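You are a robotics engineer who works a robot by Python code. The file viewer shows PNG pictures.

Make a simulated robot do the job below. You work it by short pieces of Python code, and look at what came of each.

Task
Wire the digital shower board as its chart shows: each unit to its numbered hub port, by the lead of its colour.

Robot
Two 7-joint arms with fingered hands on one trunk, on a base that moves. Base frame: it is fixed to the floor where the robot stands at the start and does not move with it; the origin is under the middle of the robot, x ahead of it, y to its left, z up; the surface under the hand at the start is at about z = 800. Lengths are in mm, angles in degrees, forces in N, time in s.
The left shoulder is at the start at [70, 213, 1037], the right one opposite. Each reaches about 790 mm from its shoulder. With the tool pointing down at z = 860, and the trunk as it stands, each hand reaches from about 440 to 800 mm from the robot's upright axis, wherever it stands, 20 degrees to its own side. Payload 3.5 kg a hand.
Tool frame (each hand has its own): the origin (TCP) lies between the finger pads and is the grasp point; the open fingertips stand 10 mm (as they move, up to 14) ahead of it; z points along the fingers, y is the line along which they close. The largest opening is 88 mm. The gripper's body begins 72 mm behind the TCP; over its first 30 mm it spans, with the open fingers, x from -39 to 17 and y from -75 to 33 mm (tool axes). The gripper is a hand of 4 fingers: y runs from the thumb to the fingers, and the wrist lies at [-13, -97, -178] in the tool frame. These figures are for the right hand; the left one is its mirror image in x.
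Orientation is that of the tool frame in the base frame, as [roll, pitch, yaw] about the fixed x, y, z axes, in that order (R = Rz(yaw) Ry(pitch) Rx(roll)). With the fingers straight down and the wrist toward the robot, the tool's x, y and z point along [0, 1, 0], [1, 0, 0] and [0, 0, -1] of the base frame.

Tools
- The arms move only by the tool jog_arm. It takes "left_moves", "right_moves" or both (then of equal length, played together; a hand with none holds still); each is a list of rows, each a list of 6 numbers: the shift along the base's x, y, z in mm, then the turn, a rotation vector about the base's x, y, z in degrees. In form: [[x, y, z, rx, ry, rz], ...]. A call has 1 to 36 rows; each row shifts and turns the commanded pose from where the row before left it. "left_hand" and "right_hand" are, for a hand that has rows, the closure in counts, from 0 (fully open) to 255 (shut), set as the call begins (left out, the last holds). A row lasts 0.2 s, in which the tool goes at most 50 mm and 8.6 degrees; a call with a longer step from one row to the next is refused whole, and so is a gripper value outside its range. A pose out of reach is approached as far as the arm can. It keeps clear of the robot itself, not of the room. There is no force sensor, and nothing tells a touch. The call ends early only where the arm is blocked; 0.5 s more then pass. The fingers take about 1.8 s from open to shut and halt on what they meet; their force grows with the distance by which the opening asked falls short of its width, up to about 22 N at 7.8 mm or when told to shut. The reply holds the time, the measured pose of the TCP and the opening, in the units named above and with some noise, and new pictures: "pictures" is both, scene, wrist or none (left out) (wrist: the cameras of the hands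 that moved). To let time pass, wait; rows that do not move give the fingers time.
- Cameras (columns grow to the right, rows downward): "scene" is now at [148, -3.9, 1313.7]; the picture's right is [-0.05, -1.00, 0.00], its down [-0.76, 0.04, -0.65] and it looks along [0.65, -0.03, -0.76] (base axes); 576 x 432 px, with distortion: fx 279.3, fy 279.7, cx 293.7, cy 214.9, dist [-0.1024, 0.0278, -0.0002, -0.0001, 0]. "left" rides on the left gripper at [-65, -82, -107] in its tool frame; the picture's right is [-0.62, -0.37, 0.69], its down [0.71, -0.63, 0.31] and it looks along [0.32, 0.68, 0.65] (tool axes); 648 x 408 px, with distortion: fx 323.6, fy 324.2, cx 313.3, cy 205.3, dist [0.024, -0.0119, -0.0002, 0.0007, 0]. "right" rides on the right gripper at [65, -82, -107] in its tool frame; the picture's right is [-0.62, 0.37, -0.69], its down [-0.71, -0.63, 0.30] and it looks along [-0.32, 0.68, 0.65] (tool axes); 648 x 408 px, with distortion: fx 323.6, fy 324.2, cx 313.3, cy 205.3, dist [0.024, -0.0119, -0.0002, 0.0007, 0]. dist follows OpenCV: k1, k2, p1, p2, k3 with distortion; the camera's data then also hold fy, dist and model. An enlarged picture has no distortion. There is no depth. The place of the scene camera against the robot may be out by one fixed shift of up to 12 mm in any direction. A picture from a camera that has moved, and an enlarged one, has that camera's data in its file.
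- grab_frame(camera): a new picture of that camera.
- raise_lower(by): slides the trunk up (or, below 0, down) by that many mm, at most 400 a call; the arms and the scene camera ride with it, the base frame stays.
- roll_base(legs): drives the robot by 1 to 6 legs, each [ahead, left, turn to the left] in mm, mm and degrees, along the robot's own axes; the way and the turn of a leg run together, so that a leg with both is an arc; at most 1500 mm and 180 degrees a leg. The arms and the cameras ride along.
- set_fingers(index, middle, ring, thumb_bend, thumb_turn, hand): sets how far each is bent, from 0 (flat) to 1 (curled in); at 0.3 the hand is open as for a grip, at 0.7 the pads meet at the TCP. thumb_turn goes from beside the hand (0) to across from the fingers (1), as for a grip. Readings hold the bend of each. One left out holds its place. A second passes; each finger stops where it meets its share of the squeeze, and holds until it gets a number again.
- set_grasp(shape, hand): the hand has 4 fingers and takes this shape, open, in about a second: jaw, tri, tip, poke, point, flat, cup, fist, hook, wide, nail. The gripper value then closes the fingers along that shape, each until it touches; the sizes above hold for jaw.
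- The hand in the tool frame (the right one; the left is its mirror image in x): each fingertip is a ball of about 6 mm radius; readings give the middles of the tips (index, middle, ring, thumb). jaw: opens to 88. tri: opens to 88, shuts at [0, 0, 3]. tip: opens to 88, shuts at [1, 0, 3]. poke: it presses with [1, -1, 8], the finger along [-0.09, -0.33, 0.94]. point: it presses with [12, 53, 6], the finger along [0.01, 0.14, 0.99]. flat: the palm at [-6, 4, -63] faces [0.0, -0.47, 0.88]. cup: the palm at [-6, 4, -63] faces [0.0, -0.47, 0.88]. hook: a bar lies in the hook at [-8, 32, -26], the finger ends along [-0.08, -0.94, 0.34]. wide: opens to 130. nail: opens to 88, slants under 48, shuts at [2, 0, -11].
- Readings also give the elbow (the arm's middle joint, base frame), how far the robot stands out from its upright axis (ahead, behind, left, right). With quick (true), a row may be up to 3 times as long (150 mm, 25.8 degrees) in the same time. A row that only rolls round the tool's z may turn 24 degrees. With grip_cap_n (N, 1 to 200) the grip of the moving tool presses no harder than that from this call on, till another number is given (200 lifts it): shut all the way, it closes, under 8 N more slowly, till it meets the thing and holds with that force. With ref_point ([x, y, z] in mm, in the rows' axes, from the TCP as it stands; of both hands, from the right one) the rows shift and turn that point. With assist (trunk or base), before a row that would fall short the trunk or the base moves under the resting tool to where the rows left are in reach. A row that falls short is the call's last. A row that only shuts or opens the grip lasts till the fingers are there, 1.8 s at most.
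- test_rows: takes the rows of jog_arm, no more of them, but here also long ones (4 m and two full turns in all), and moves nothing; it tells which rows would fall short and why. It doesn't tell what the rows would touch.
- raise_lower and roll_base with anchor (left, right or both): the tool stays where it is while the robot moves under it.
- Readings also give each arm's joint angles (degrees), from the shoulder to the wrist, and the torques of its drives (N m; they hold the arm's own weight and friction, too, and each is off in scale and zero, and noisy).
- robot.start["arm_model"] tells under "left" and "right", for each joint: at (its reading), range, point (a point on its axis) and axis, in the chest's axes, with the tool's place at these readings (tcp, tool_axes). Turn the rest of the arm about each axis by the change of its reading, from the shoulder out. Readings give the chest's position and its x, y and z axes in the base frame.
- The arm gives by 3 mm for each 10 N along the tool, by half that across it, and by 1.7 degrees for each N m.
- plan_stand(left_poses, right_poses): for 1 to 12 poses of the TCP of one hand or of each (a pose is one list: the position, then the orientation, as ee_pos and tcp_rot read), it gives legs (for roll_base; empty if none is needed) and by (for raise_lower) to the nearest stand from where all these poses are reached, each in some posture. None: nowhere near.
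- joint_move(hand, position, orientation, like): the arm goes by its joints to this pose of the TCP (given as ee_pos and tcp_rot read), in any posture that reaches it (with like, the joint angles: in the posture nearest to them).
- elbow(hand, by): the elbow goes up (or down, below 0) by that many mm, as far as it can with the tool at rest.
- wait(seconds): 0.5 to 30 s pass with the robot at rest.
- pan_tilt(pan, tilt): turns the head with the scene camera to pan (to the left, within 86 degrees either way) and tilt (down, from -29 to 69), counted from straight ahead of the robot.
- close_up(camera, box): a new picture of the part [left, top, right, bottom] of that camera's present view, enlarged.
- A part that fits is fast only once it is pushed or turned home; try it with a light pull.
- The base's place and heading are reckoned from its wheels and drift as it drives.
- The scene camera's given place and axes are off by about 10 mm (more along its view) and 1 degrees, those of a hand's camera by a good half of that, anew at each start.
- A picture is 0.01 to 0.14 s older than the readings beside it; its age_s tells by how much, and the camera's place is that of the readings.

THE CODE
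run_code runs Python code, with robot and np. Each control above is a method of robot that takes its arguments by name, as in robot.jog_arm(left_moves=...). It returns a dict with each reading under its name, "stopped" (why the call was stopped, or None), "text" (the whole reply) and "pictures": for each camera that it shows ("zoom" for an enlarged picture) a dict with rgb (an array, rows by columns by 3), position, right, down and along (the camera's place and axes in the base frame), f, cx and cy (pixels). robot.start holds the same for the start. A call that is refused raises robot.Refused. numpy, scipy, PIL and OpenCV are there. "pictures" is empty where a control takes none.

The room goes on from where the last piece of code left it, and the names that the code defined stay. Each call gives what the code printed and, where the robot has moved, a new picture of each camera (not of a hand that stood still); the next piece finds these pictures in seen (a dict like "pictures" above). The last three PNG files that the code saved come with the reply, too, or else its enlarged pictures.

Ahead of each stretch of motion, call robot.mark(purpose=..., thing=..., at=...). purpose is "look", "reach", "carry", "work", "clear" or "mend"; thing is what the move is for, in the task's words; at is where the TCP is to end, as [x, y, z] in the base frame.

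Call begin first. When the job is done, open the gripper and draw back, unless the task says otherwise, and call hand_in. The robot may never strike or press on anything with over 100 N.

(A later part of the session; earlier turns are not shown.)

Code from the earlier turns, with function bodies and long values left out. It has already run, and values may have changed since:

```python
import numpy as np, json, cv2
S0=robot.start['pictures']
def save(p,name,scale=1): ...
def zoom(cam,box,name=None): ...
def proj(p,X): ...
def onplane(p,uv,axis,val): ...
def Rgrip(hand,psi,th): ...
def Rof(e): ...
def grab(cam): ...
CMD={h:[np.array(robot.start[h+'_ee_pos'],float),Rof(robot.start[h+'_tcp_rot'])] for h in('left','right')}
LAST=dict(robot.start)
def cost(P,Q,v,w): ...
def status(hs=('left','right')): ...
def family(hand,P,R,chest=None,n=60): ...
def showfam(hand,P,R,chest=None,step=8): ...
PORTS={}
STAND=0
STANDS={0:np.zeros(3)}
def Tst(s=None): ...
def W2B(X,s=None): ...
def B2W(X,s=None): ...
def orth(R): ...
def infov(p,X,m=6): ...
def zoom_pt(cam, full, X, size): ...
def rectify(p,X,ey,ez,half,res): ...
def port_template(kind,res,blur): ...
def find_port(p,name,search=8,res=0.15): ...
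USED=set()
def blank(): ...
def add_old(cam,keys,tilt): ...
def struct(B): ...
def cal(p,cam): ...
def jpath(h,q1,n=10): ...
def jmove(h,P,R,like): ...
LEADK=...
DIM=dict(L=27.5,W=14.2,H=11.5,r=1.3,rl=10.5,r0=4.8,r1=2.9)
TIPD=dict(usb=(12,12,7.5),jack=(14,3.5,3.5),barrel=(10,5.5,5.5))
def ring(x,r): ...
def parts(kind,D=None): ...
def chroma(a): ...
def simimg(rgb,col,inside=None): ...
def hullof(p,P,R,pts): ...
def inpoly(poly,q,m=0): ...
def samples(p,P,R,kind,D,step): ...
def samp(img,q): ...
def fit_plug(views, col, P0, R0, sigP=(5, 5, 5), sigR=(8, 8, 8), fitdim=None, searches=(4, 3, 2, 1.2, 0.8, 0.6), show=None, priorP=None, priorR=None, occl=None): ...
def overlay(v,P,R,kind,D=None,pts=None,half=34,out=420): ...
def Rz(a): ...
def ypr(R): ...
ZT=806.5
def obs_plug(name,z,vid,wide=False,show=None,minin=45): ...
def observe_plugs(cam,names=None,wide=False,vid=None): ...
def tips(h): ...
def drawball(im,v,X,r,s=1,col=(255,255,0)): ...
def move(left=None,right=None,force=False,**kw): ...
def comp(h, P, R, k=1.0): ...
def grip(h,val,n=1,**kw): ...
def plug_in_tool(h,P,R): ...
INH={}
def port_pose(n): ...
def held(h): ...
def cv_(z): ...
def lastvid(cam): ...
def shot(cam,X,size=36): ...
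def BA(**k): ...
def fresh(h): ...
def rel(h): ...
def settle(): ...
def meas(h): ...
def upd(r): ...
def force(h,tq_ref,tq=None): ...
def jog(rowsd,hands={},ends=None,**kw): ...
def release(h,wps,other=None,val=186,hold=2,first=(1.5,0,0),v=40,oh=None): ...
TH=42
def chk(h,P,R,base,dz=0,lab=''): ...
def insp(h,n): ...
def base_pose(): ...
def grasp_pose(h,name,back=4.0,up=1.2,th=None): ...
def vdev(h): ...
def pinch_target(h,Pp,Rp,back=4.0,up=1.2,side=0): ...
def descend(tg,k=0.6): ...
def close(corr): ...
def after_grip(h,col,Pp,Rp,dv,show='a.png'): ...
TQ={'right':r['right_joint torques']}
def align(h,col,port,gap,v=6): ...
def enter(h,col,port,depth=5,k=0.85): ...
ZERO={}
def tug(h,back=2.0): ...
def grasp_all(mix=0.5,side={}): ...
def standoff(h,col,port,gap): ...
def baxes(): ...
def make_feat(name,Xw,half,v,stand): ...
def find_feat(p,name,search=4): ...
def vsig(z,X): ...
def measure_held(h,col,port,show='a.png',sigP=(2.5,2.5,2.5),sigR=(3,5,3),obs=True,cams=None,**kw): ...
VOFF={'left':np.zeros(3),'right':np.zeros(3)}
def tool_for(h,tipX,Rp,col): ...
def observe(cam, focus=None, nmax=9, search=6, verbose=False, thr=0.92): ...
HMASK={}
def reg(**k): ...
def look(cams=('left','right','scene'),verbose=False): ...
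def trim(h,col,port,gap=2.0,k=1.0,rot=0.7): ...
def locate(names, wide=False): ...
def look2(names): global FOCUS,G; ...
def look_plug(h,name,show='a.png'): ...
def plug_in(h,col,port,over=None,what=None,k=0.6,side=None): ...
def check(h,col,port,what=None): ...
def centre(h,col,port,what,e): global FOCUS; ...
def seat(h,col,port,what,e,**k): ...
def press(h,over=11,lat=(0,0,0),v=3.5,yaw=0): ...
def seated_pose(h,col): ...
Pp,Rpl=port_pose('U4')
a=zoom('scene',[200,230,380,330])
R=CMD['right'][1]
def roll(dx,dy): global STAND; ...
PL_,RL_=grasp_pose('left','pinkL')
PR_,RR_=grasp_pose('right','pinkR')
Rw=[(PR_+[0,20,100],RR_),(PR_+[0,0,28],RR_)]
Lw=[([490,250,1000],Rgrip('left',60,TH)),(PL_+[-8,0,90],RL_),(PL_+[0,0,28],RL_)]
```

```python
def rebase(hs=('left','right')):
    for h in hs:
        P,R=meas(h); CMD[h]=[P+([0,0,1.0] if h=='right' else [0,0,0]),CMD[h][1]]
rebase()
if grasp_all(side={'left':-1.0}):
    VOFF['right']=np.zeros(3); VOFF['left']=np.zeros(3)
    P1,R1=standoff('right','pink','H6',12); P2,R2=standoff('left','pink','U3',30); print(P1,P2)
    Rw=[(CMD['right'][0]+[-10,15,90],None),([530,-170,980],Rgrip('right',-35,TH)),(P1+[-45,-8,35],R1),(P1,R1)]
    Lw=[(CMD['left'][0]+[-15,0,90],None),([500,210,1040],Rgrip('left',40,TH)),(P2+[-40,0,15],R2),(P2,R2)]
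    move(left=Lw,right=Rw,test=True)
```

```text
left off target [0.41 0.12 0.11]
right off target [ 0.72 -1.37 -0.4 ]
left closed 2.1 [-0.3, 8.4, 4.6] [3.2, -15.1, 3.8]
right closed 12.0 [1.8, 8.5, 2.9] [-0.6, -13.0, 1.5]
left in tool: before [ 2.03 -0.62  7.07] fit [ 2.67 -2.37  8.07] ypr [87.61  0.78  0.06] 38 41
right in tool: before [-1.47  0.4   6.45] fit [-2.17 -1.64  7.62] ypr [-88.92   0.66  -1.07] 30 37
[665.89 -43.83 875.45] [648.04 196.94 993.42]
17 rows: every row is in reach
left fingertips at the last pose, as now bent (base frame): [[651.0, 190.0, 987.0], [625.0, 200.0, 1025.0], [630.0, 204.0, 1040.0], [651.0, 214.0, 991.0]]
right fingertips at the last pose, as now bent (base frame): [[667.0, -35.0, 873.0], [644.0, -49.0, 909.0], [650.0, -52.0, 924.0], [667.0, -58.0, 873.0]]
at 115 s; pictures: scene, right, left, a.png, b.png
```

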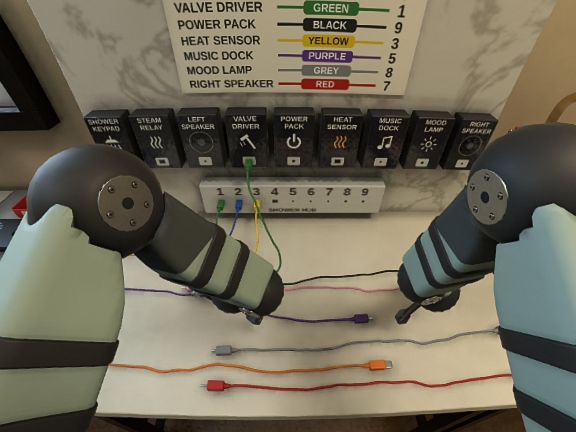

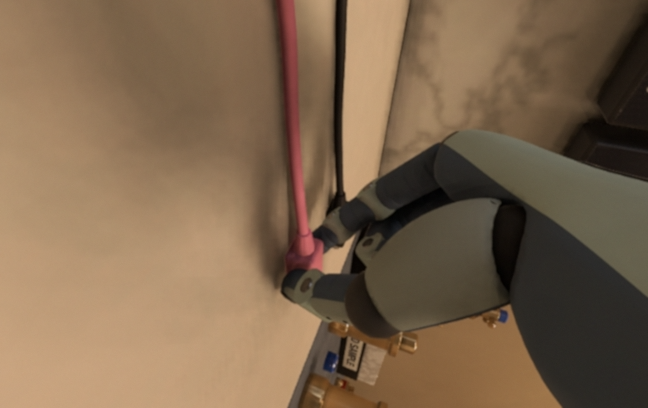

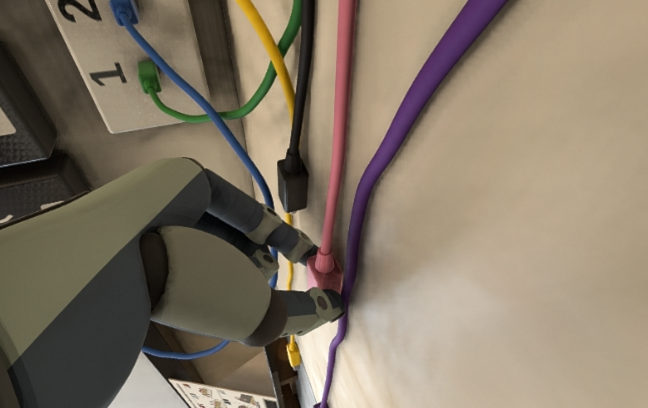

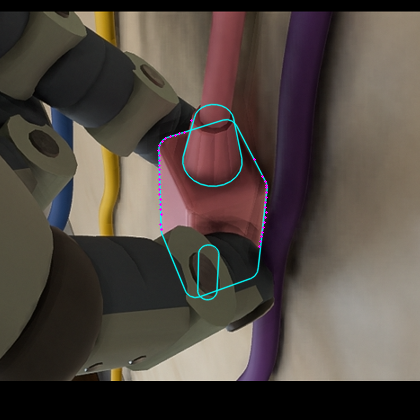

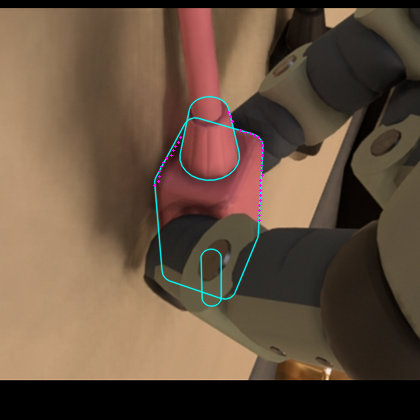

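```python
robot.mark(purpose='carry',thing='pink lead to hub port 6 and the left speaker',at=[694,-45,875])
r=move(left=[(CMD['left'][0]+[-3,0,30],None)],right=[(CMD['right'][0]+[-3,4,30],None)],v=15); print(r['left_fingertips'],r['left_bend'])
z=shot('left',held('left')[0],30); Pf,Rf,info=fit_plug([cv_(z)],'pink',*held('left'),sigP=(1,1.0,1),sigR=(3,3,3),show='a.png'); print(plug_in_tool('left',Pf,Rf)[0],ypr(Rf))
```

```text
left P [500.39 208.89 836.47] err [ 0.54  0.38 -2.93] rot err [-0.03  0.37  0.15] open 0.2 q [131.2, -6.8, 34.7, 115.5, 69.6, 9.4, 3.5] elbow [315.1, 169.3, 1209.6]
right P [ 497.64 -327.23  840.66] err [ 0.28 -1.12  0.04] rot err [ 0.   -0.6   0.46] open 9.3 q [139.5, -8.4, 1.7, 124.5, 35.7, 21.6, -3.9] elbow [290.3, -163.6, 1239.9]
t 116.6 base [7.8, 3.5, -0.1] chest [11.7, 5.6, 1037.8] stopped None
[[-1.7, 6.7, 4.2], [7.0, -3.1, -49.1], [21.3, -4.9, -53.8], [8.1, -12.0, 2.1]] [0.66, 1.0, 1.0, 0.69, 1.0]
[ 5.08 -2.81  8.04] [80.87 -0.32 13.72]
at 117 s; pictures: scene, right, left, a.png
```

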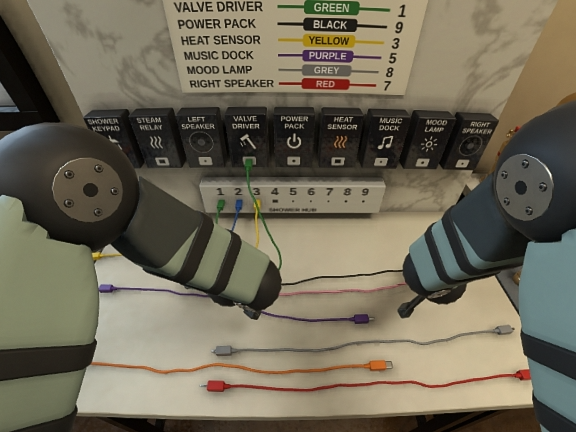

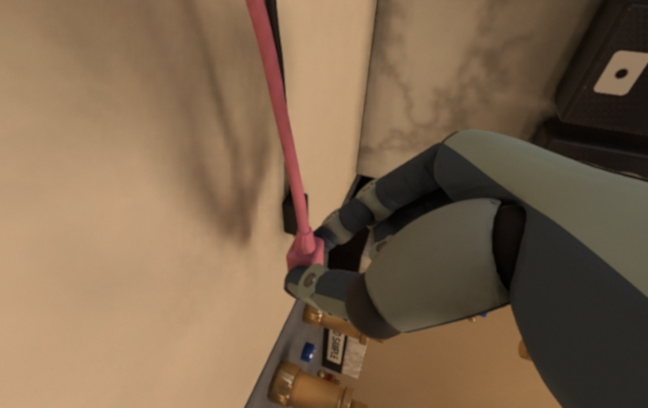

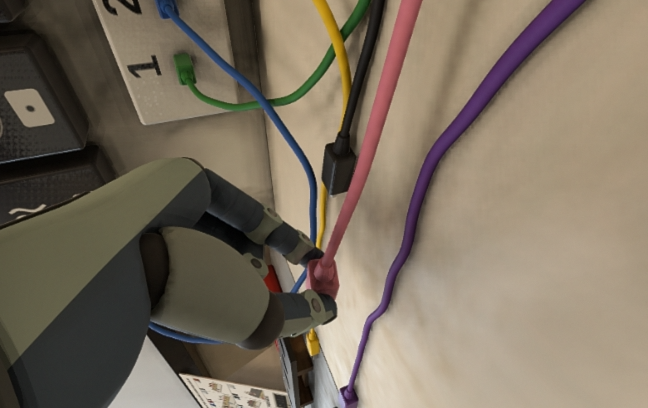

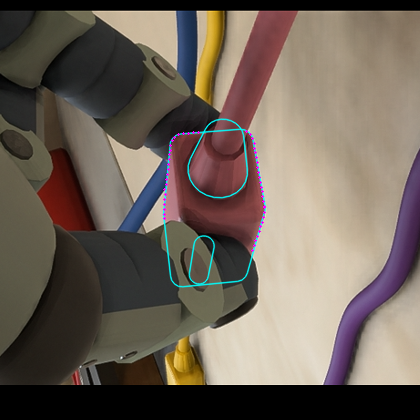

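```python
lf=cal(grab('left'),'left'); print('purple',onplane(lf,[(425,180),(408,245),(385,305),(368,325)],2,ZT-4.3)); print('plug',Pf)
robot.mark(purpose='mend',thing='pink lead, left plug rolled in the pinch',at=[511,205,809])
tgt=np.array([513.,209,ZT+1.2]); d=tgt-Pf
r=move(left=[(CMD['left'][0]+d+[0,0,0],Rz(4)@CMD['left'][1])],v=12)
z=shot('left',Pf+d,30); P3,R3,info=fit_plug([cv_(z)],'pink',Pf+d,Rz(4)@Rf,sigP=(1.5,1.5,1.5),sigR=(8,5,5),show='a.png'); print(P3,ypr(R3),r['left_fingertips'])
```

```text
purple [[484.49 153.11 801.5 ]
 [483.34 186.18 801.5 ]
 [486.83 238.45 801.5 ]
 [496.51 277.72 801.5 ]]
plug [497.52 218.03 833.9 ]
left P [516.71 199.72 809.55] err [ 1.38  0.23 -2.94] rot err [-0.57  0.34 -0.17] open 2.2 q [124.8, -10.2, 32.7, 106.4, 69.7, 7.1, 3.9] elbow [329.6, 151.6, 1182.8]
t 118.9 base [7.8, 3.5, -0.1] chest [11.6, 5.5, 1037.9] stopped None
[513.4  209.46 808.17] [77.13  0.88 21.67] [[-0.8, 6.0, 4.1], [7.3, -2.6, -49.2], [20.7, -4.6, -55.2], [8.8, -12.8, 1.8]]
at 119 s; pictures: scene, left, a.png
```

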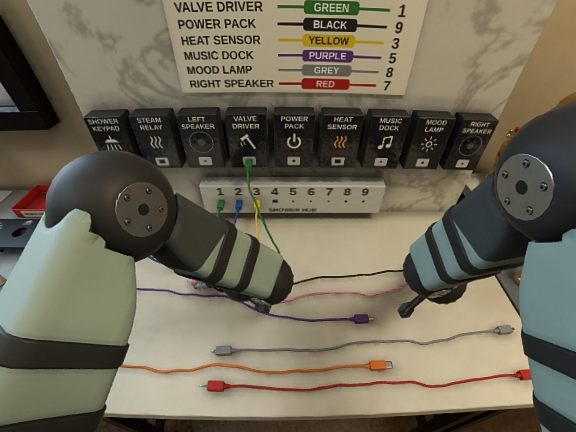

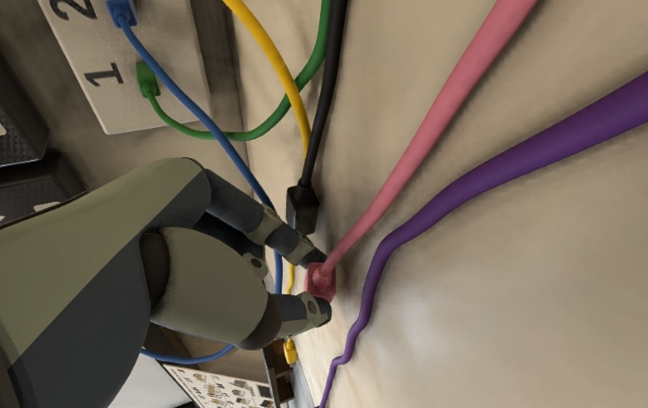

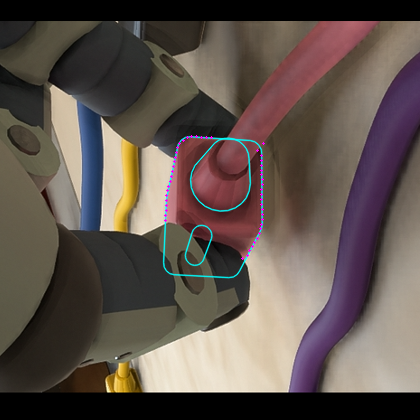

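```python
r=jog({'left':[[0]*6]*3},{'left':186}); print(r['left_fingertips'],r['left_opening'])
observe('left',focus=[P3]); reg()
z=shot('left',P3,30); P4,R4,info=fit_plug([cv_(z)],'pink',np.r_[P3[:2],ZT],Rz(80),sigP=(3,3,0.5),sigR=(3,2,10),searches=(5,4,3,2,1.2,0.8,0.6),show='a.png'); print(P4,ypr(R4),info['inl'],info['sd'],meas('left')[0],CMD['left'][0])
```

```text
[[0.0, 17.9, 4.3], [7.0, -3.0, -40.3], [21.6, -5.7, -47.5], [-0.4, -18.8, 3.5]] 23.1
reg: chi 0.36 max 1.0 stand [-1.13 -0.38] -0.04 | l 1 [-0.1 -0.1  0.5] [ 0.04 -0.09 -0.02]
[514.17 210.44 806.18] [73.87  0.1   0.39] 35 [0.96 0.37 0.31 0.96 1.48 1.89] [516.55 199.75 809.01] [515.33 199.49 812.5 ]
at 121 s; pictures: scene, left, a.png
```

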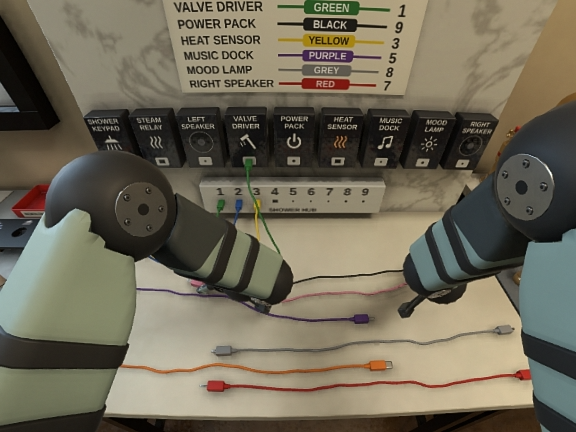

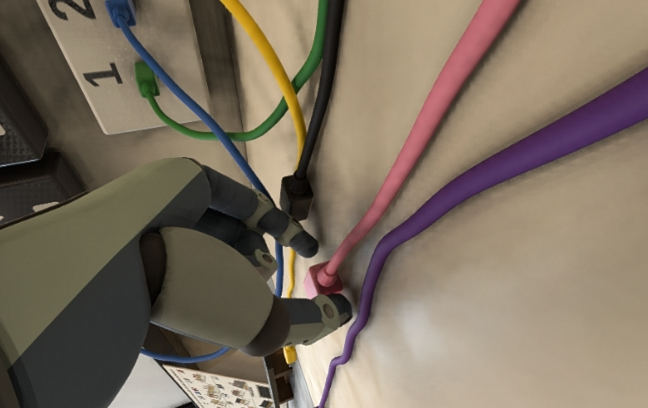

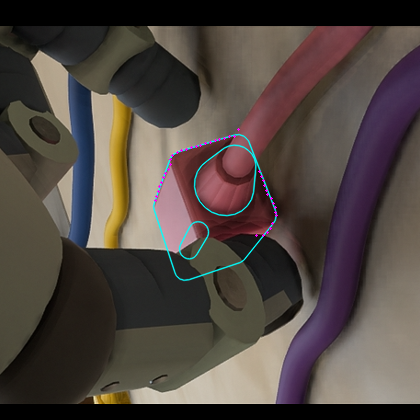

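```python
dv=vdev('left'); tg=pinch_target('left',P4,Rz(75)); print(tg[0])
r=move(left=[comp('left',*tg,1.0)],v=6,w=6,quiet=True); e=meas('left')[0]-tg[0]; print('off',e,r['left_fingertips'])
z=shot('left',P4,30); P5,R5,info=fit_plug([cv_(z)],'pink',P4-dv,Rz(75),sigP=(1.2,1.2,0.5),sigR=(3,2,6),show='a.png'); print(P5,ypr(R5),info['inl'],plug_in_tool('left',P5,R5)[0])
```

```text
[512.62 204.59 809.29]
off [-0.57  0.37  0.36] [[0.0, 17.9, 4.3], [6.4, -3.0, -39.3], [21.6, -5.7, -47.5], [-0.4, -18.8, 3.5]]
[513.82 211.2  806.04] [73.61  0.13 -0.93] 56 [2.36 0.11 7.04]
at 122 s; pictures: scene, left, a.png
```

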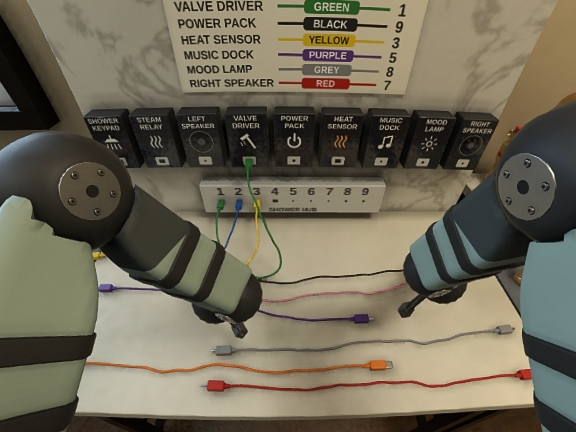

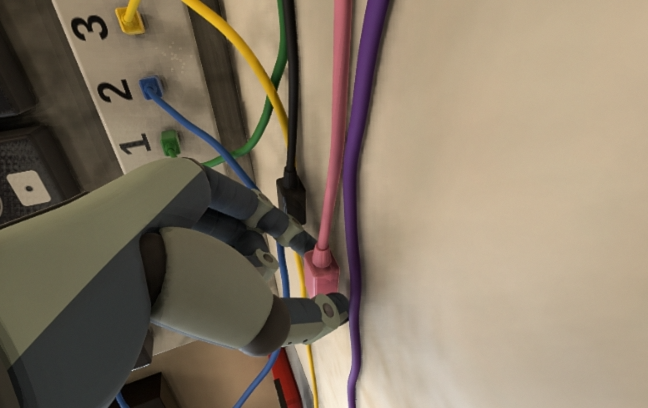

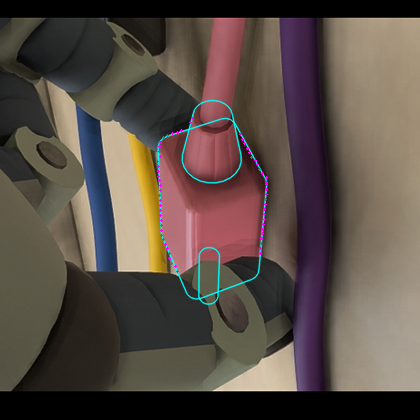

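```python
r=close({'left':np.array([0.3,0,-0.4])}); after_grip('left','pink',P5,R5,np.zeros(3))
if abs(r['left_fingertips'][3][0])<2 and r['left_opening']>7:
    robot.mark(purpose='carry',thing='pink lead to hub port 6 and the left speaker',at=[694,-45,875])
    P1,R1=standoff('right','pink','H6',12); P2,R2=standoff('left','pink','U3',30)
    Rw=[(CMD['right'][0]+[-10,20,65],None),([530,-170,980],Rgrip('right',-35,TH)),(P1+[-45,-8,35],R1),(P1,R1)]
    Lw=[(CMD['left'][0]+[-18,0,90],None),([500,210,1040],Rgrip('left',35,TH)),(P2+[-40,0,15],R2),(P2,R2)]
    r=move(left=Lw,right=Rw,rad=25); print(r['left_fingertips'],r['right_fingertips'])
    FOCUS=[W2B(PORTS['H6']),W2B(PORTS['U3'])]
    e=measure_held('right','pink','H6',sigP=(3,3,3)); eL=measure_held('left','pink','U3',sigP=(3,3,3),obs=False,show='b.png')
```

```text
left closed 8.6 [-1.3, 9.7, 4.1] [0.0, -12.2, 2.2]
left in tool: before [ 2.81 -0.64  6.66] fit [ 2.75 -0.03  6.94] ypr [73.96  0.08  3.89] 43 44
left P [648.58 201.92 988.18] err [-0.11  2.17 -4.41] rot err [ 0.37  0.19 -0.01] open 10.1 q [130.0, 45.2, 49.0, 86.0, 17.0, -27.1, -127.2] elbow [261.1, 413.2, 1166.3]
right P [667.44 -43.36 872.18] err [ 1.52  0.39 -3.27] rot err [0.42 0.44 0.84] open 8.9 q [124.4, 8.1, 16.0, 81.8, -23.3, -5.6, -96.9] elbow [332.3, -241.5, 1184.5]
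t 128.5 base [7.8, 3.5, -0.1] chest [13.5, 6.3, 1038.3] stopped None
[[-1.3, 9.7, 4.1], [7.2, -2.1, -49.5], [21.4, -2.8, -55.8], [0.0, -12.2, 2.2]] [[1.8, 8.5, 2.9], [-7.6, -1.5, -48.8], [-21.0, -4.1, -54.9], [1.2, -12.2, 2.3]]
reg: chi 0.80 max 6.5 stand [-0.9   0.15] 0.01 | l 11 [-0.  -0.6  0.7] [-0.08 -0.03 -0.15] r 4 [-0.3 -0.3  0.1] [-0.03 -0.09 -0.03] s 15 [-0.1  0.1  0.1] [-0.    0.03  0.02]
pink H6 TIP [-11.23  -1.39  -2.29] ypr [-3.  -1.4  1.5] in tool [-2.2 -1.3  7.3] chg [-0.1  0.4 -0.3] n 107 114 sd [0.2 0.2 0.2 0.7 0.2 0.4] sv [0.2 0.2 0.3] off [-0.1 -0.2 -0.2  0.1  0.1  0. ]
pink U3 TIP [-32.1    2.15  -1.45] ypr [ 0.5 -3.9 -2.1] in tool [ 1.7 -0.8  5.4] chg [-1.1 -0.8 -1.6] n 161 168 sd [0.2 0.2 0.1 0.4 0.2 0.6] sv [0.2 0.2 0.3] off [-0.   0.  -0.1 -0.1  0.1 -0. ]
at 129 s; pictures: scene, right, left, a.png, b.png
```

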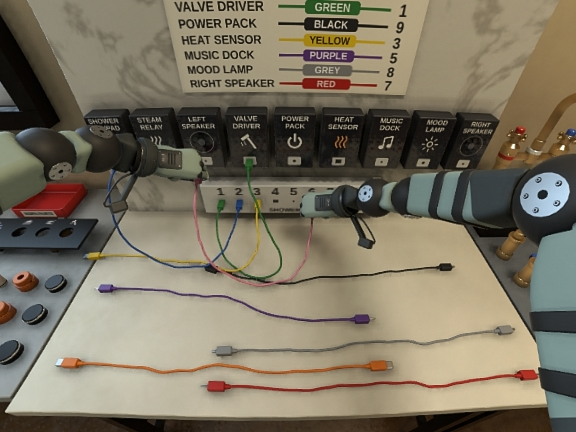

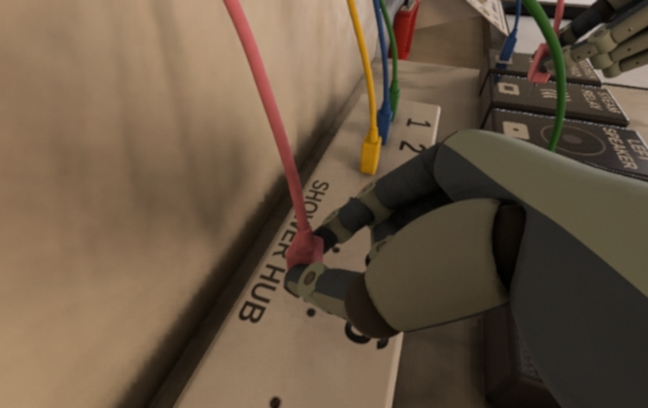

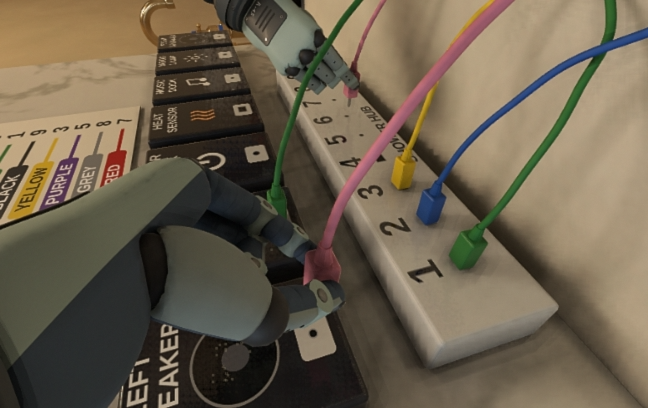

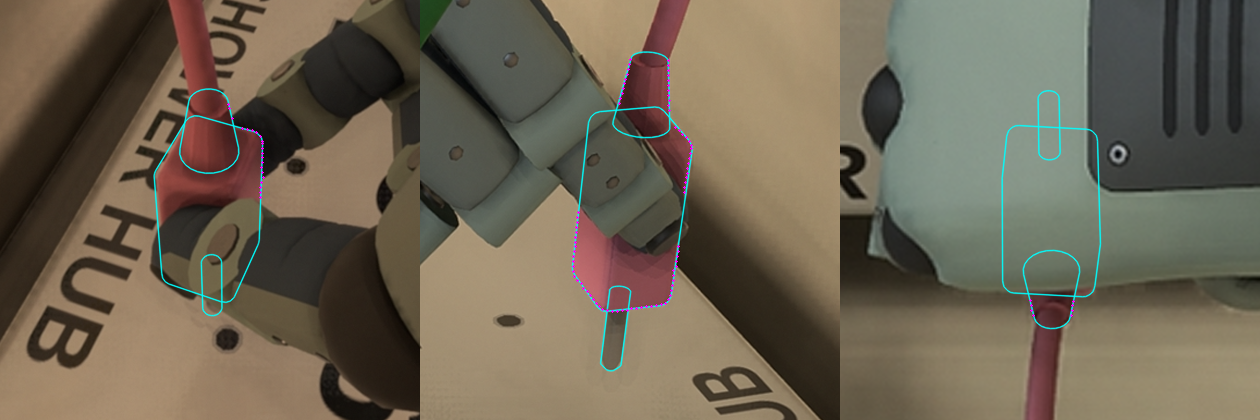

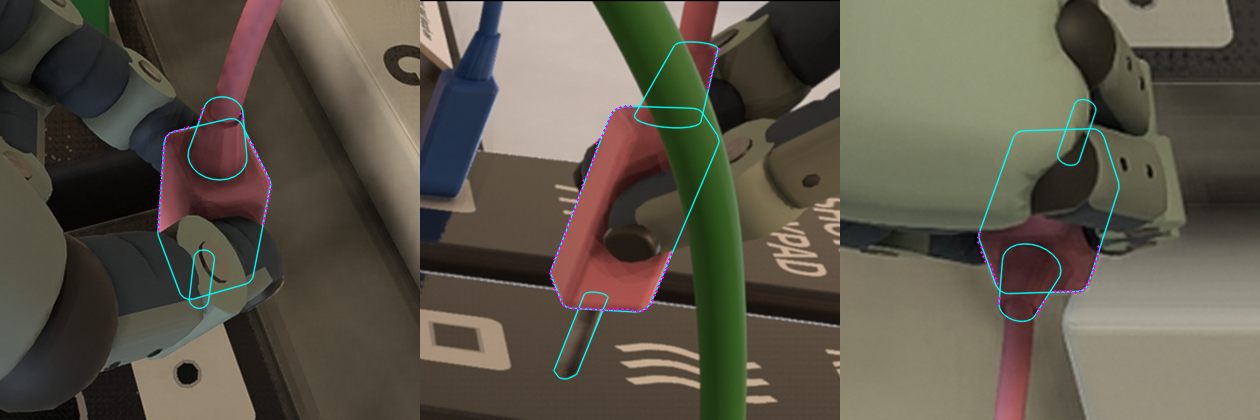

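```python
tab={'scene':np.median(S0['scene']['rgb'][270:290,90:190].reshape(-1,3),0),'left':np.median(S0['left']['rgb'][230:260,460:490].reshape(-1,3),0),'right':np.median(S0['right']['rgb'][230:260,140:200].reshape(-1,3),0)}
print(tab)
GAIN={c:(np.array([190,175,148.])/t)/(np.array([190,175,148.])/t).mean() for c,t in tab.items()}
_cv=cv_
def cv_(z):
    q=_cv(z); q['rgb']=np.clip(z['rgb']*GAIN[z['cam']],0,255).astype(np.uint8); return q
def plug_in(h,col,port,over=None,what=None,k=0.6,side=None,yaw=6):
    full=TIPD[LEADK[col]][0]; sg=1 if h=='left' else -1
    over=(9.5 if LEADK[col]=='usb' else 7.5) if over is None else over; side=(1.5 if h=='right' else 1.0) if side is None else side
    enter(h,col,port,k=k); e=measure_held(h,col,port,show='a.png')
    if e[0]<1.2 or abs(e[1])>1.8 or abs(e[2])>1.8: print('NOT IN'); return False
    X,Rp=port_pose(port); c=(held(h)[0]+VOFF[h]-X)@Rp
    lat=Rp@np.array([0,sg*side-0.6*c[1],0.2-0.6*c[2]])
    press(h,over=over,lat=lat,yaw=-sg*yaw); ZERO[h]-=Rp[:,1]*sg*side*0.8; YAWED[h]=-sg*yaw; e=measure_held(h,col,port,show='a.png')
    if e[0]<full-0.7: print('NOT HOME'); return False
    return check(h,col,port,what)
YAWED={'left':0,'right':0}
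def tug(h,back=2.0):
    ax=port_pose('H5')[1][:,0]
    r=move(**{h:[(ZERO[h]-ax*back,Rz(-YAWED[h])@CMD[h][1])]},v=5,quiet=True); YAWED[h]=0; print('pull force',force(h,TQ[h]),'err',meas(h)[0]-CMD[h][0]); return r
e=measure_held('right','pink','H6',obs=False)
ok=seat('right','pink','H6','hub port 6',e)
```

```text
{'scene': array([184., 180., 162.]), 'left': array([195., 175., 146.]), 'right': array([201., 166., 129.])}
pink H6 TIP [-11.1   -1.43  -2.3 ] ypr [-3.  -1.3  0. ] in tool [-2.4 -1.3  7.4] chg [-0.1 -0.   0.1] n 116 135 sd [0.2 0.2 0.2 0.5 0.2 0.5] sv [0.2 0.2 0.3] off [-0.  -0.1 -0.1 -0.   0.1 -0. ]
reg: chi 0.98 max 7.1 stand [-0.75  0.25] 0.02 | l 11 [-0.3 -0.6  0.7] [-0.08 -0.04 -0.09] r 5 [-0.2  0.3  0.4] [-0.03  0.06 -0.04] s 13 [-0.1  0.   0.1] [0.   0.02 0.03]
pink H6 TIP [-4.67 -0.33  1.54] ypr [-0.3 -0.6 -0.2] in tool [-2.3 -0.8  7.9] chg [0.1 0.5 0.5] n 133 143 sd [0.2 0.2 0.2 0.5 0.2 0.4] sv [0.2 0.2 0.3] off [-0.  -0.1 -0.1  0.   0.   0.1]
trim [ 2.1   0.18 -1.28]
reg: chi 1.18 max 7.1 stand [-0.49  0.31] 0.03 | l 12 [-0.1 -0.5  0.6] [-0.08 -0.07 -0.09] r 5 [-0.6  0.5 -0.5] [-0.03  0.1   0.07] s 13 [ 0.  -0.   0.1] [0.01 0.01 0.03]
pink H6 TIP [-3.23  0.53  0.71] ypr [0.1 0.  0.1] in tool [-2.2 -0.6  7.9] chg [0.1 0.2 0. ] n 134 144 sd [0.2 0.2 0.2 0.5 0.2 0.4] sv [0.2 0.2 0.3] off [ 0.  -0.1 -0.1  0.   0.1  0.1]
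force [ 1.84 -0.68  1.07] err [-1.38  0.36 -0.53]
reg: chi 1.38 max 7.8 stand [-0.49  0.56] 0.06 | l 11 [-0.1 -0.3  0.7] [-0.09 -0.03 -0.09] r 4 [ 0.5 -0.  -0.1] [-0.03 -0.01 -0.04] s 13 [0.1 0.  0.1] [0.   0.01 0.06]
pink H6 TIP [ 3.72 -0.43  0.22] ypr [-1.   0.5 -0.7] in tool [-2.1 -1.   7.6] chg [ 0.1 -0.4 -0.3] n 122 141 sd [0.2 0.2 0.2 0.6 0.2 0.4] sv [0.2 0.2 0.3] off [ 0.  -0.  -0.  -0.  -0.   0.2]
force [18.55  1.19 -0.64] err [-4.85  0.73  0.6 ] [1.8, 8.5, 2.9] [3.9, -12.4, 0.9]
reg: chi 1.58 max 11.7 stand [-0.56  0.34] 0.04 | l 9 [0.3 0.3 0.3] [-0.1   0.08 -0.03] r 4 [ 0.2  0.4 -0.6] [-0.07  0.    0.08] s 14 [ 0.2  0.2 -0. ] [-0.01  0.01  0.02]
pink H6 TIP [14.36  0.    0.58] ypr [-0.1 -0.4  5.7] in tool [ 0.1 -0.9  6.7] chg [ 2.2  0.1 -1. ] n 112 151 sd [0.2 0.2 0.2 0.7 0.2 0.4] sv [0.2 0.2 0.3] off [-0.1 -0.  -0.1 -0.1 -0.1  0. ]
pull force [-0.11 -2.27  2.49] err [ 1.29 -1.44 -0.5 ]
reg: chi 1.53 max 11.7 stand [-0.62  0.15] 0.04 | l 11 [ 0.2  0.2 -0. ] [-0.08  0.03 -0.08] r 6 [-0.   1.  -0.7] [-0.04  0.14  0.05] s 14 [-0.1 -0.1 -0. ] [-0.    0.    0.03]
pink H6 TIP [14.41 -0.91 -0.24] ypr [0.3 0.6 0.6] in tool [-2.6 -1.4  7.7] chg [-2.6 -0.5  1. ] n 114 141 sd [0.2 0.2 0.1 0.6 0.2 0.4] sv [0.2 0.2 0.3] off [-0.  0. -0. -0. -0.  0.]
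HOLDS
at 137 s; pictures: scene, right, a.png
```

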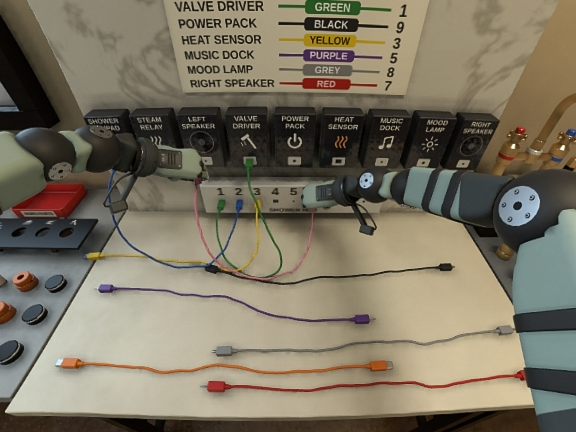

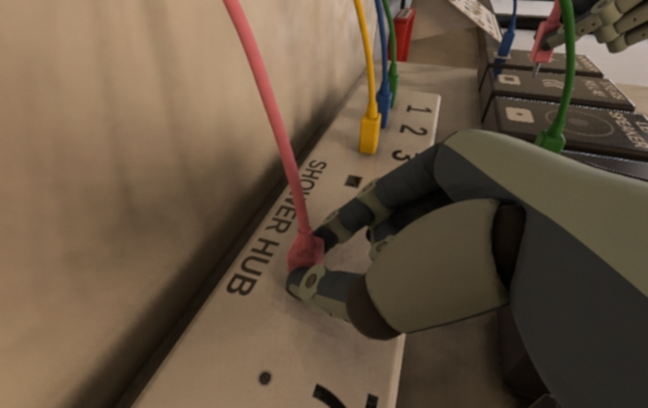

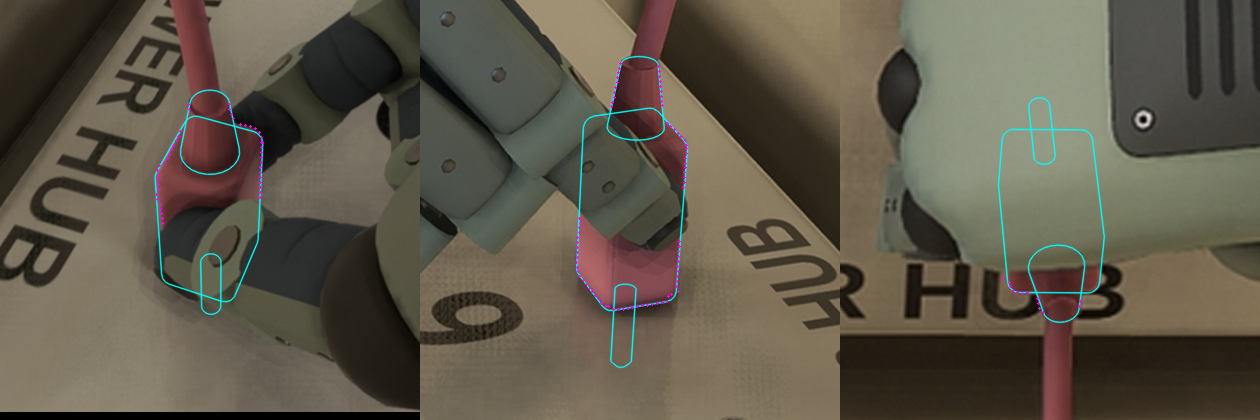

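```python
def check(h,col,port,what=None):
    robot.mark(purpose='work',thing='%s lead in %s: light pull'%(col,what or port),at=[float(x) for x in ZERO[h].round()])
    tug(h,1.2 if LEADK[col]=='usb' else 2.0); e=measure_held(h,col,port,show='a.png')
    ok=e[0]>TIPD[LEADK[col]][0]-0.9; print('HOLDS' if ok else 'CAME OUT'); return ok
FOCUS=[W2B(PORTS['U3'])]
measure_held('left','pink','U3',obs=False,show=None)
robot.mark(purpose='carry',thing='pink lead, left plug to the left speaker',at=[694,200,993])
r=release('right',[([590,-70,1050],Rgrip('right',0,TH))],other=[comp('left',*standoff('left','pink','U3',6),0.7)]); USED.add('H6')
e=measure_held('left','pink','U3')
ok=seat('left','pink','U3','the left speaker',e)
```

```text
pink U3 TIP [-32.08   2.4   -1.31] ypr [ 0.7 -4.1 -2.2] in tool [ 1.7 -1.   5.4] chg [-0.  -0.1  0. ] n 176 189 sd [0.2 0.2 0.1 0.4 0.2 0.5] sv [0.2 0.2 0.3] off [ 0.1  0.1  0.1 -0.   0.1 -0. ]
right P [ 591.05  -70.27 1049.24] err [ 1.05 -0.27 -0.76] rot err [0.57 0.42 0.75] open 23.0 q [155.8, 13.8, 15.2, 97.2, -19.6, -20.5, -89.3] elbow [224.7, -270.6, 1288.8]
left P [675.67 200.66 991.12] err [ 0.78  2.68 -3.99] rot err [0.47 0.07 0.05] open 10.1 q [126.9, 36.6, 48.4, 72.4, 18.4, -36.4, -125.7] elbow [289.9, 377.8, 1171.1]
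t 139.1 base [7.8, 3.5, -0.1] chest [12.7, 7.4, 1038.4] stopped None
reg: chi 1.42 max 11.7 stand [-0.54  0.3 ] 0.04 | l 10 [-1.  -1.6 -0.3] [-0.01  0.06  0.02] r 7 [-0.5 -0.1 -0.5] [ 0.05  0.06 -0.04] s 6 [-0.   0.1  0. ] [ 0.01 -0.    0.03]
pink U3 TIP [-5.84 -0.15 -1.63] ypr [-0.  -0.9 -0.5] in tool [ 1.9 -1.   6. ] chg [ 0.2 -0.1  0.6] n 137 171 sd [0.2 0.2 0.2 0.5 0.2 0.4] sv [0.2 0.2 0.3] off [ 0.1 -0.1  0.1  0.1 -0.1  0. ]
trim [3.28 0.11 1.98]
reg: chi 1.21 max 11.8 stand [-0.45  0.11] 0.03 | l 9 [ 0.1  0.6 -0.4] [ 0.05 -0.07  0.1 ] r 7 [-0.4 -0.3 -0.5] [ 0.05  0.06 -0.04] s 14 [ 0.1  0.3 -0.3] [-0.01 -0.03  0.01]
pink U3 TIP [-2.55 -0.65  1.78] ypr [ 0.1 -0.9 -0.1] in tool [ 2.3 -1.2  6.1] chg [ 0.3 -0.2  0.1] n 136 167 sd [0.2 0.2 0.2 0.5 0.2 0.4] sv [0.2 0.2 0.3] off [-0.  -0.1 -0.   0.1 -0.2 -0. ]
trim [ 0.69  0.68 -1.4 ]
reg: chi 0.70 max 6.3 stand [-0.22  0.22] 0.03 | l 10 [-0.7 -0.7  0.3] [-0.   -0.07  0.1 ] r 7 [-0.2 -0.1 -0.6] [ 0.05  0.04 -0.05] s 14 [ 0.2  0.3 -0.4] [-0.01 -0.04  0.01]
pink U3 TIP [-2.4  -0.01  1.79] ypr [-1.5 -1.5  2.2] in tool [ 3.  -0.8  5.9] chg [ 0.8  0.4 -0.2] n 141 170 sd [0.2 0.2 0.2 0.5 0.1 0.3] sv [0.2 0.2 0.3] off [ 0.  -0.1 -0.   0.1 -0.1 -0.1]
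NOT CENTRED
at 142 s; pictures: scene, right, left, a.png
```

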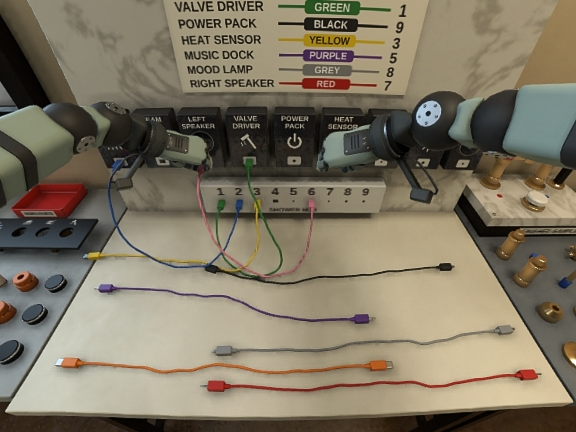

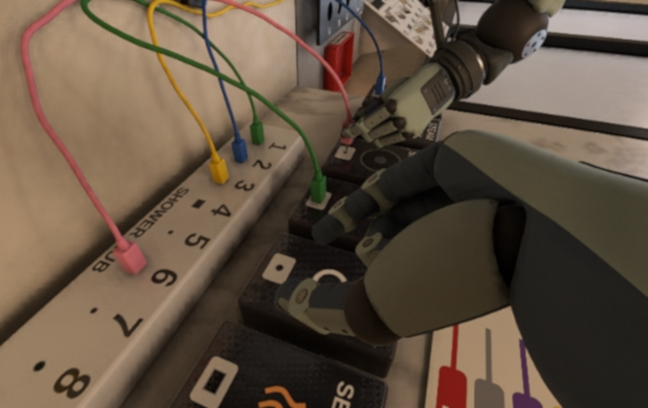

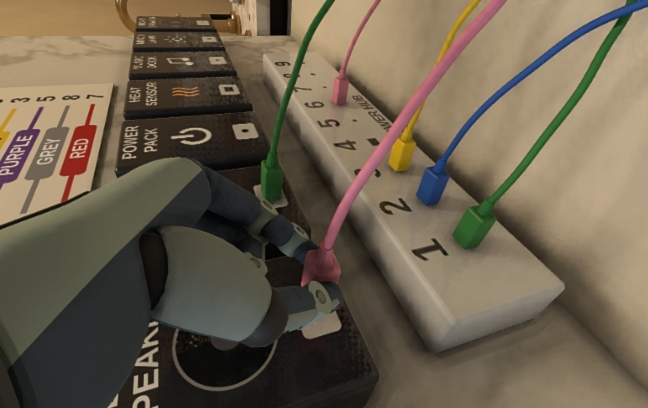

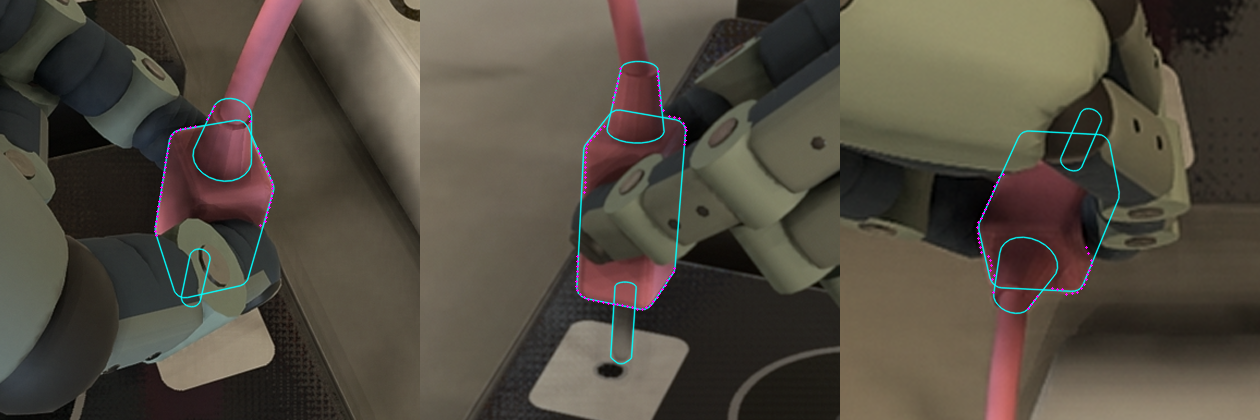

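```python
print(LAST['left_fingertips'],LAST['left_opening'])
trim('left','pink','U3',gap=2.2,k=0.9); e=measure_held('left','pink','U3'); print(LAST['left_fingertips'],LAST['left_opening'])
if max(abs(e[1]),abs(e[2]))<1.0: ok=plug_in('left','pink','U3',what='the left speaker')
```

```text
[[-0.3, 10.0, 2.7], [7.2, -2.1, -49.5], [21.4, -2.8, -55.8], [0.7, -11.8, 2.6]] 10.7
trim [ 0.23 -0.48 -1.01]
reg: chi 0.39 max 1.5 stand [-0.01  0.42] 0.02 | l 13 [-0.7 -0.7  1.1] [ 0.07 -0.03  0.1 ] r 7 [-0.1 -0.  -0.6] [ 0.06  0.04 -0.05] s 14 [ 0.3  0.5 -0.5] [-0.   -0.04  0.01]
pink U3 TIP [-2.13  0.49 -0.21] ypr [ 0.2 -0.4  1.6] in tool [ 2.8 -1.1  5.7] chg [-0.3 -0.3 -0.2] n 148 177 sd [0.2 0.2 0.1 0.5 0.2 0.4] sv [0.2 0.2 0.3] off [ 0.  -0.1 -0.   0.1 -0.2  0. ]
[[-0.5, 10.1, 2.8], [7.2, -2.1, -49.5], [21.4, -2.8, -55.8], [0.7, -11.8, 2.6]] 11.5
force [1.88 0.81 0.1 ] err [-1.25  1.51 -4.05]
reg: chi 0.41 max 1.5 stand [-0.07  0.35] 0.03 | l 13 [ 0.1 -0.6  0.9] [-0.02  0.01  0.03] r 6 [-0.2 -0.2 -0.7] [ 0.08  0.02 -0.03] s 14 [ 0.3  0.3 -0.4] [-0.01 -0.04  0.02]
pink U3 TIP [ 3.15 -0.03  0.27] ypr [-0.  -2.  -0.4] in tool [ 1.7 -1.3  5.1] chg [-1.  -0.2 -0.6] n 145 184 sd [0.2 0.2 0.2 0.5 0.2 0.3] sv [0.2 0.3 0.3] off [ 0.  -0.   0.   0.1 -0.1  0. ]
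force [9.18 2.53 0.15] err [-4.87 -0.57 -2.84] [-0.5, 10.1, 2.8] [-4.0, -11.9, 1.8]
reg: chi 0.44 max 1.5 stand [-0.01  0.47] 0.03 | l 12 [0.1 0.3 0.3] [ 0.03 -0.07  0.05] r 6 [-0.2 -0.3 -0.6] [ 0.04  0.03 -0.06] s 6 [ 0.3  0.3 -0.2] [-0.01 -0.02  0.04]
pink U3 TIP [13.76 -0.15  0.25] ypr [ 1.4 -0.8 -5.9] in tool [-0.7 -1.1  4.1] chg [-2.5  0.2 -0.9] n 165 187 sd [0.2 0.2 0.2 0.5 0.2 0.4] sv [0.2 0.3 0.3] off [ 0.1  0.   0.1  0.1 -0.   0.1]
pull force [0.89 1.8  2.54] err [-1.41  0.78 -2.87]
reg: chi 0.46 max 1.5 stand [-0.03  0.48] 0.04 | l 13 [ 0.   0.3 -0.7] [ 0.09 -0.1   0.04] r 6 [-0.3 -0.3 -0.6] [ 0.04  0.02 -0.04] s 6 [ 0.4  0.4 -0.3] [-0.01 -0.02  0.04]
pink U3 TIP [13.53  0.11  0.22] ypr [-0.5  1.3  5.3] in tool [ 5.3 -1.3  6. ] chg [ 6.  -0.2  1.8] n 144 166 sd [0.2 0.2 0.2 0.5 0.2 0.4] sv [0.2 0.3 0.3] off [ 0.   0.  -0.  -0.  -0.  -0.1]
HOLDS
at 148 s; pictures: scene, left, a.png
```

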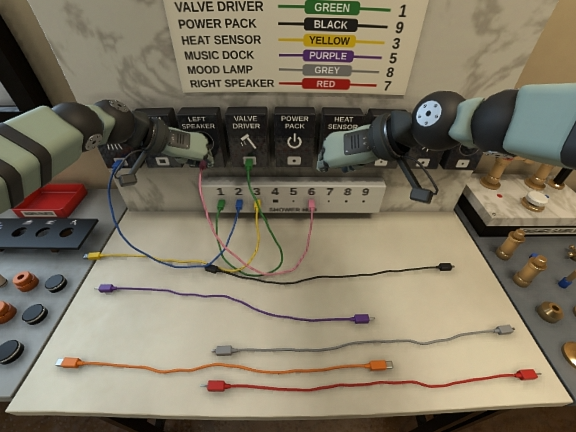

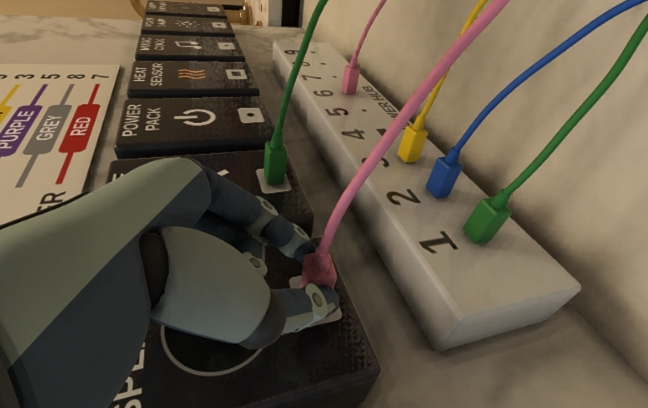

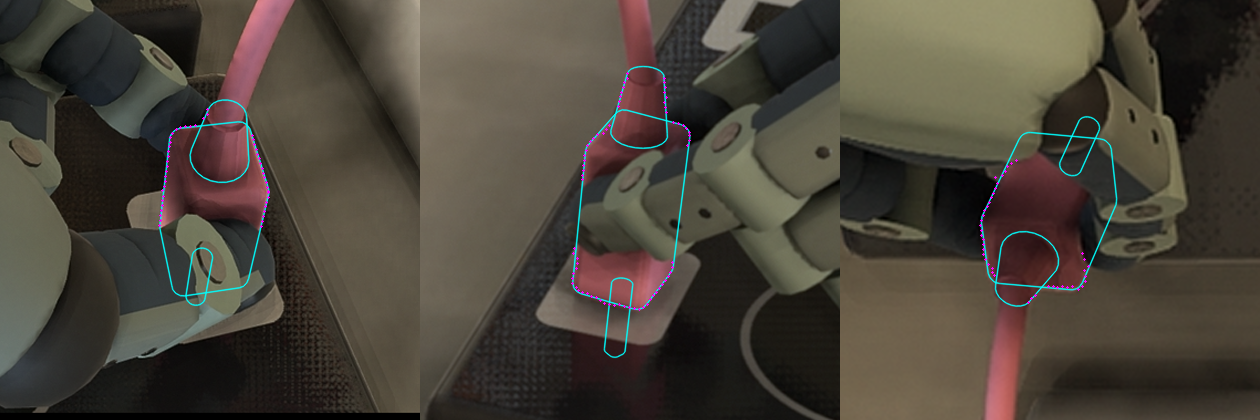

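```python
X=W2B(PORTS['U3'])
z=shot('right',X+[-3,0,0],14); v=cv_(z); im=cv2.resize(v['rgb'],None,fx=2,fy=2,interpolation=cv2.INTER_CUBIC)
c=proj(v,X)[0]*2; im=im[int(c[1])-200:int(c[1])+150,int(c[0])-220:int(c[0])+220]; save(im,'a.png',2)
X=W2B(PORTS['H6']); z=shot('left',X+[-3,0,0],14); v=cv_(z); im=cv2.resize(v['rgb'],None,fx=2,fy=2,interpolation=cv2.INTER_CUBIC)
c=proj(v,X)[0]*2; im=im[int(c[1])-200:int(c[1])+150,int(c[0])-220:int(c[0])+220]; save(im,'b.png',1.5)
def inspect(ports,cams=('left','right','scene'),show='c.png'):
    ims=[]
    for n in ports:
        col=WIRE[n]; X,Rp=port_pose(n); P=X-Rp[:,0]*DIM['L']/2
        zs=[shot(c,P,36) for c in cams if infov(cal(grab(c),c),P) and not(c in HMASK and HMASK[c][tuple(proj(cal(grab(c),c),P)[0].astype(int)[::-1])])]
        vs=[cv_(z) for z in zs]; Pf,Rf,info=fit_plug(vs,col,P,Rp,sigP=(3,0.5,0.5),sigR=(8,2,2),sigV=[vsig(z,P) for z in zs],searches=(3,2,1.2,0.8,0.6))
        print(n,col,'gap %.2f'%(-((Pf-P)@Rp)[0]),'+-%.1f'%info['sd'][0],'lat',((Pf-P)@Rp)[1:],ypr(Rp.T@Rf).round(1),[z['cam'][0] for z in zs],info['inl'])
        k=int(np.argmax([v['f']/np.linalg.norm(P-v['position'])*np.sqrt(1-(((P-v['position'])/np.linalg.norm(P-v['position']))[0])**2) for v in vs])); ims.append(overlay(vs[k],Pf,Rf,LEADK[col],half=28,out=240))
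    while len(ims)%5 and len(ims)>5: ims.append(ims[0]*0)
    save(np.concatenate([np.concatenate(ims[i:i+5],1) for i in range(0,len(ims),5)],0),show)
WIRE=dict(H1='green',H2='blue',H3='yellow',H4='orange',H5='purple',H6='pink',H7='red',H8='grey',H9='black',U1='blue',U2='orange',U3='pink',U4='green',U5='black',U6='yellow',U7='purple',U8='grey',U9='red')
inspect(['H1','H2','H3','H6','U4'])
```

```text
H1 green gap 0.00 +-0.2 lat [ 0.35 -0.12] [-1.6 -0.5 -1.9] ['l', 'r', 's'] 304
H2 blue gap -0.12 +-0.2 lat [-0.38  0.12] [ 0.7  0.4 -6.2] ['l', 'r', 's'] 280
H3 yellow gap 0.11 +-0.2 lat [-0.53 -0.18] [ 2.8 -0.8  0.5] ['l', 'r', 's'] 186
H6 pink gap -0.10 +-0.2 lat [-0.18 -0.02] [ 0.4 -0.1  0.2] ['l', 'r', 's'] 306
U4 green gap -0.00 +-0.2 lat [-0.02 -0.64] [-0.6 -1.8  0.6] ['l', 'r', 's'] 246
at 148 s; pictures: a.png, b.png, c.png
```

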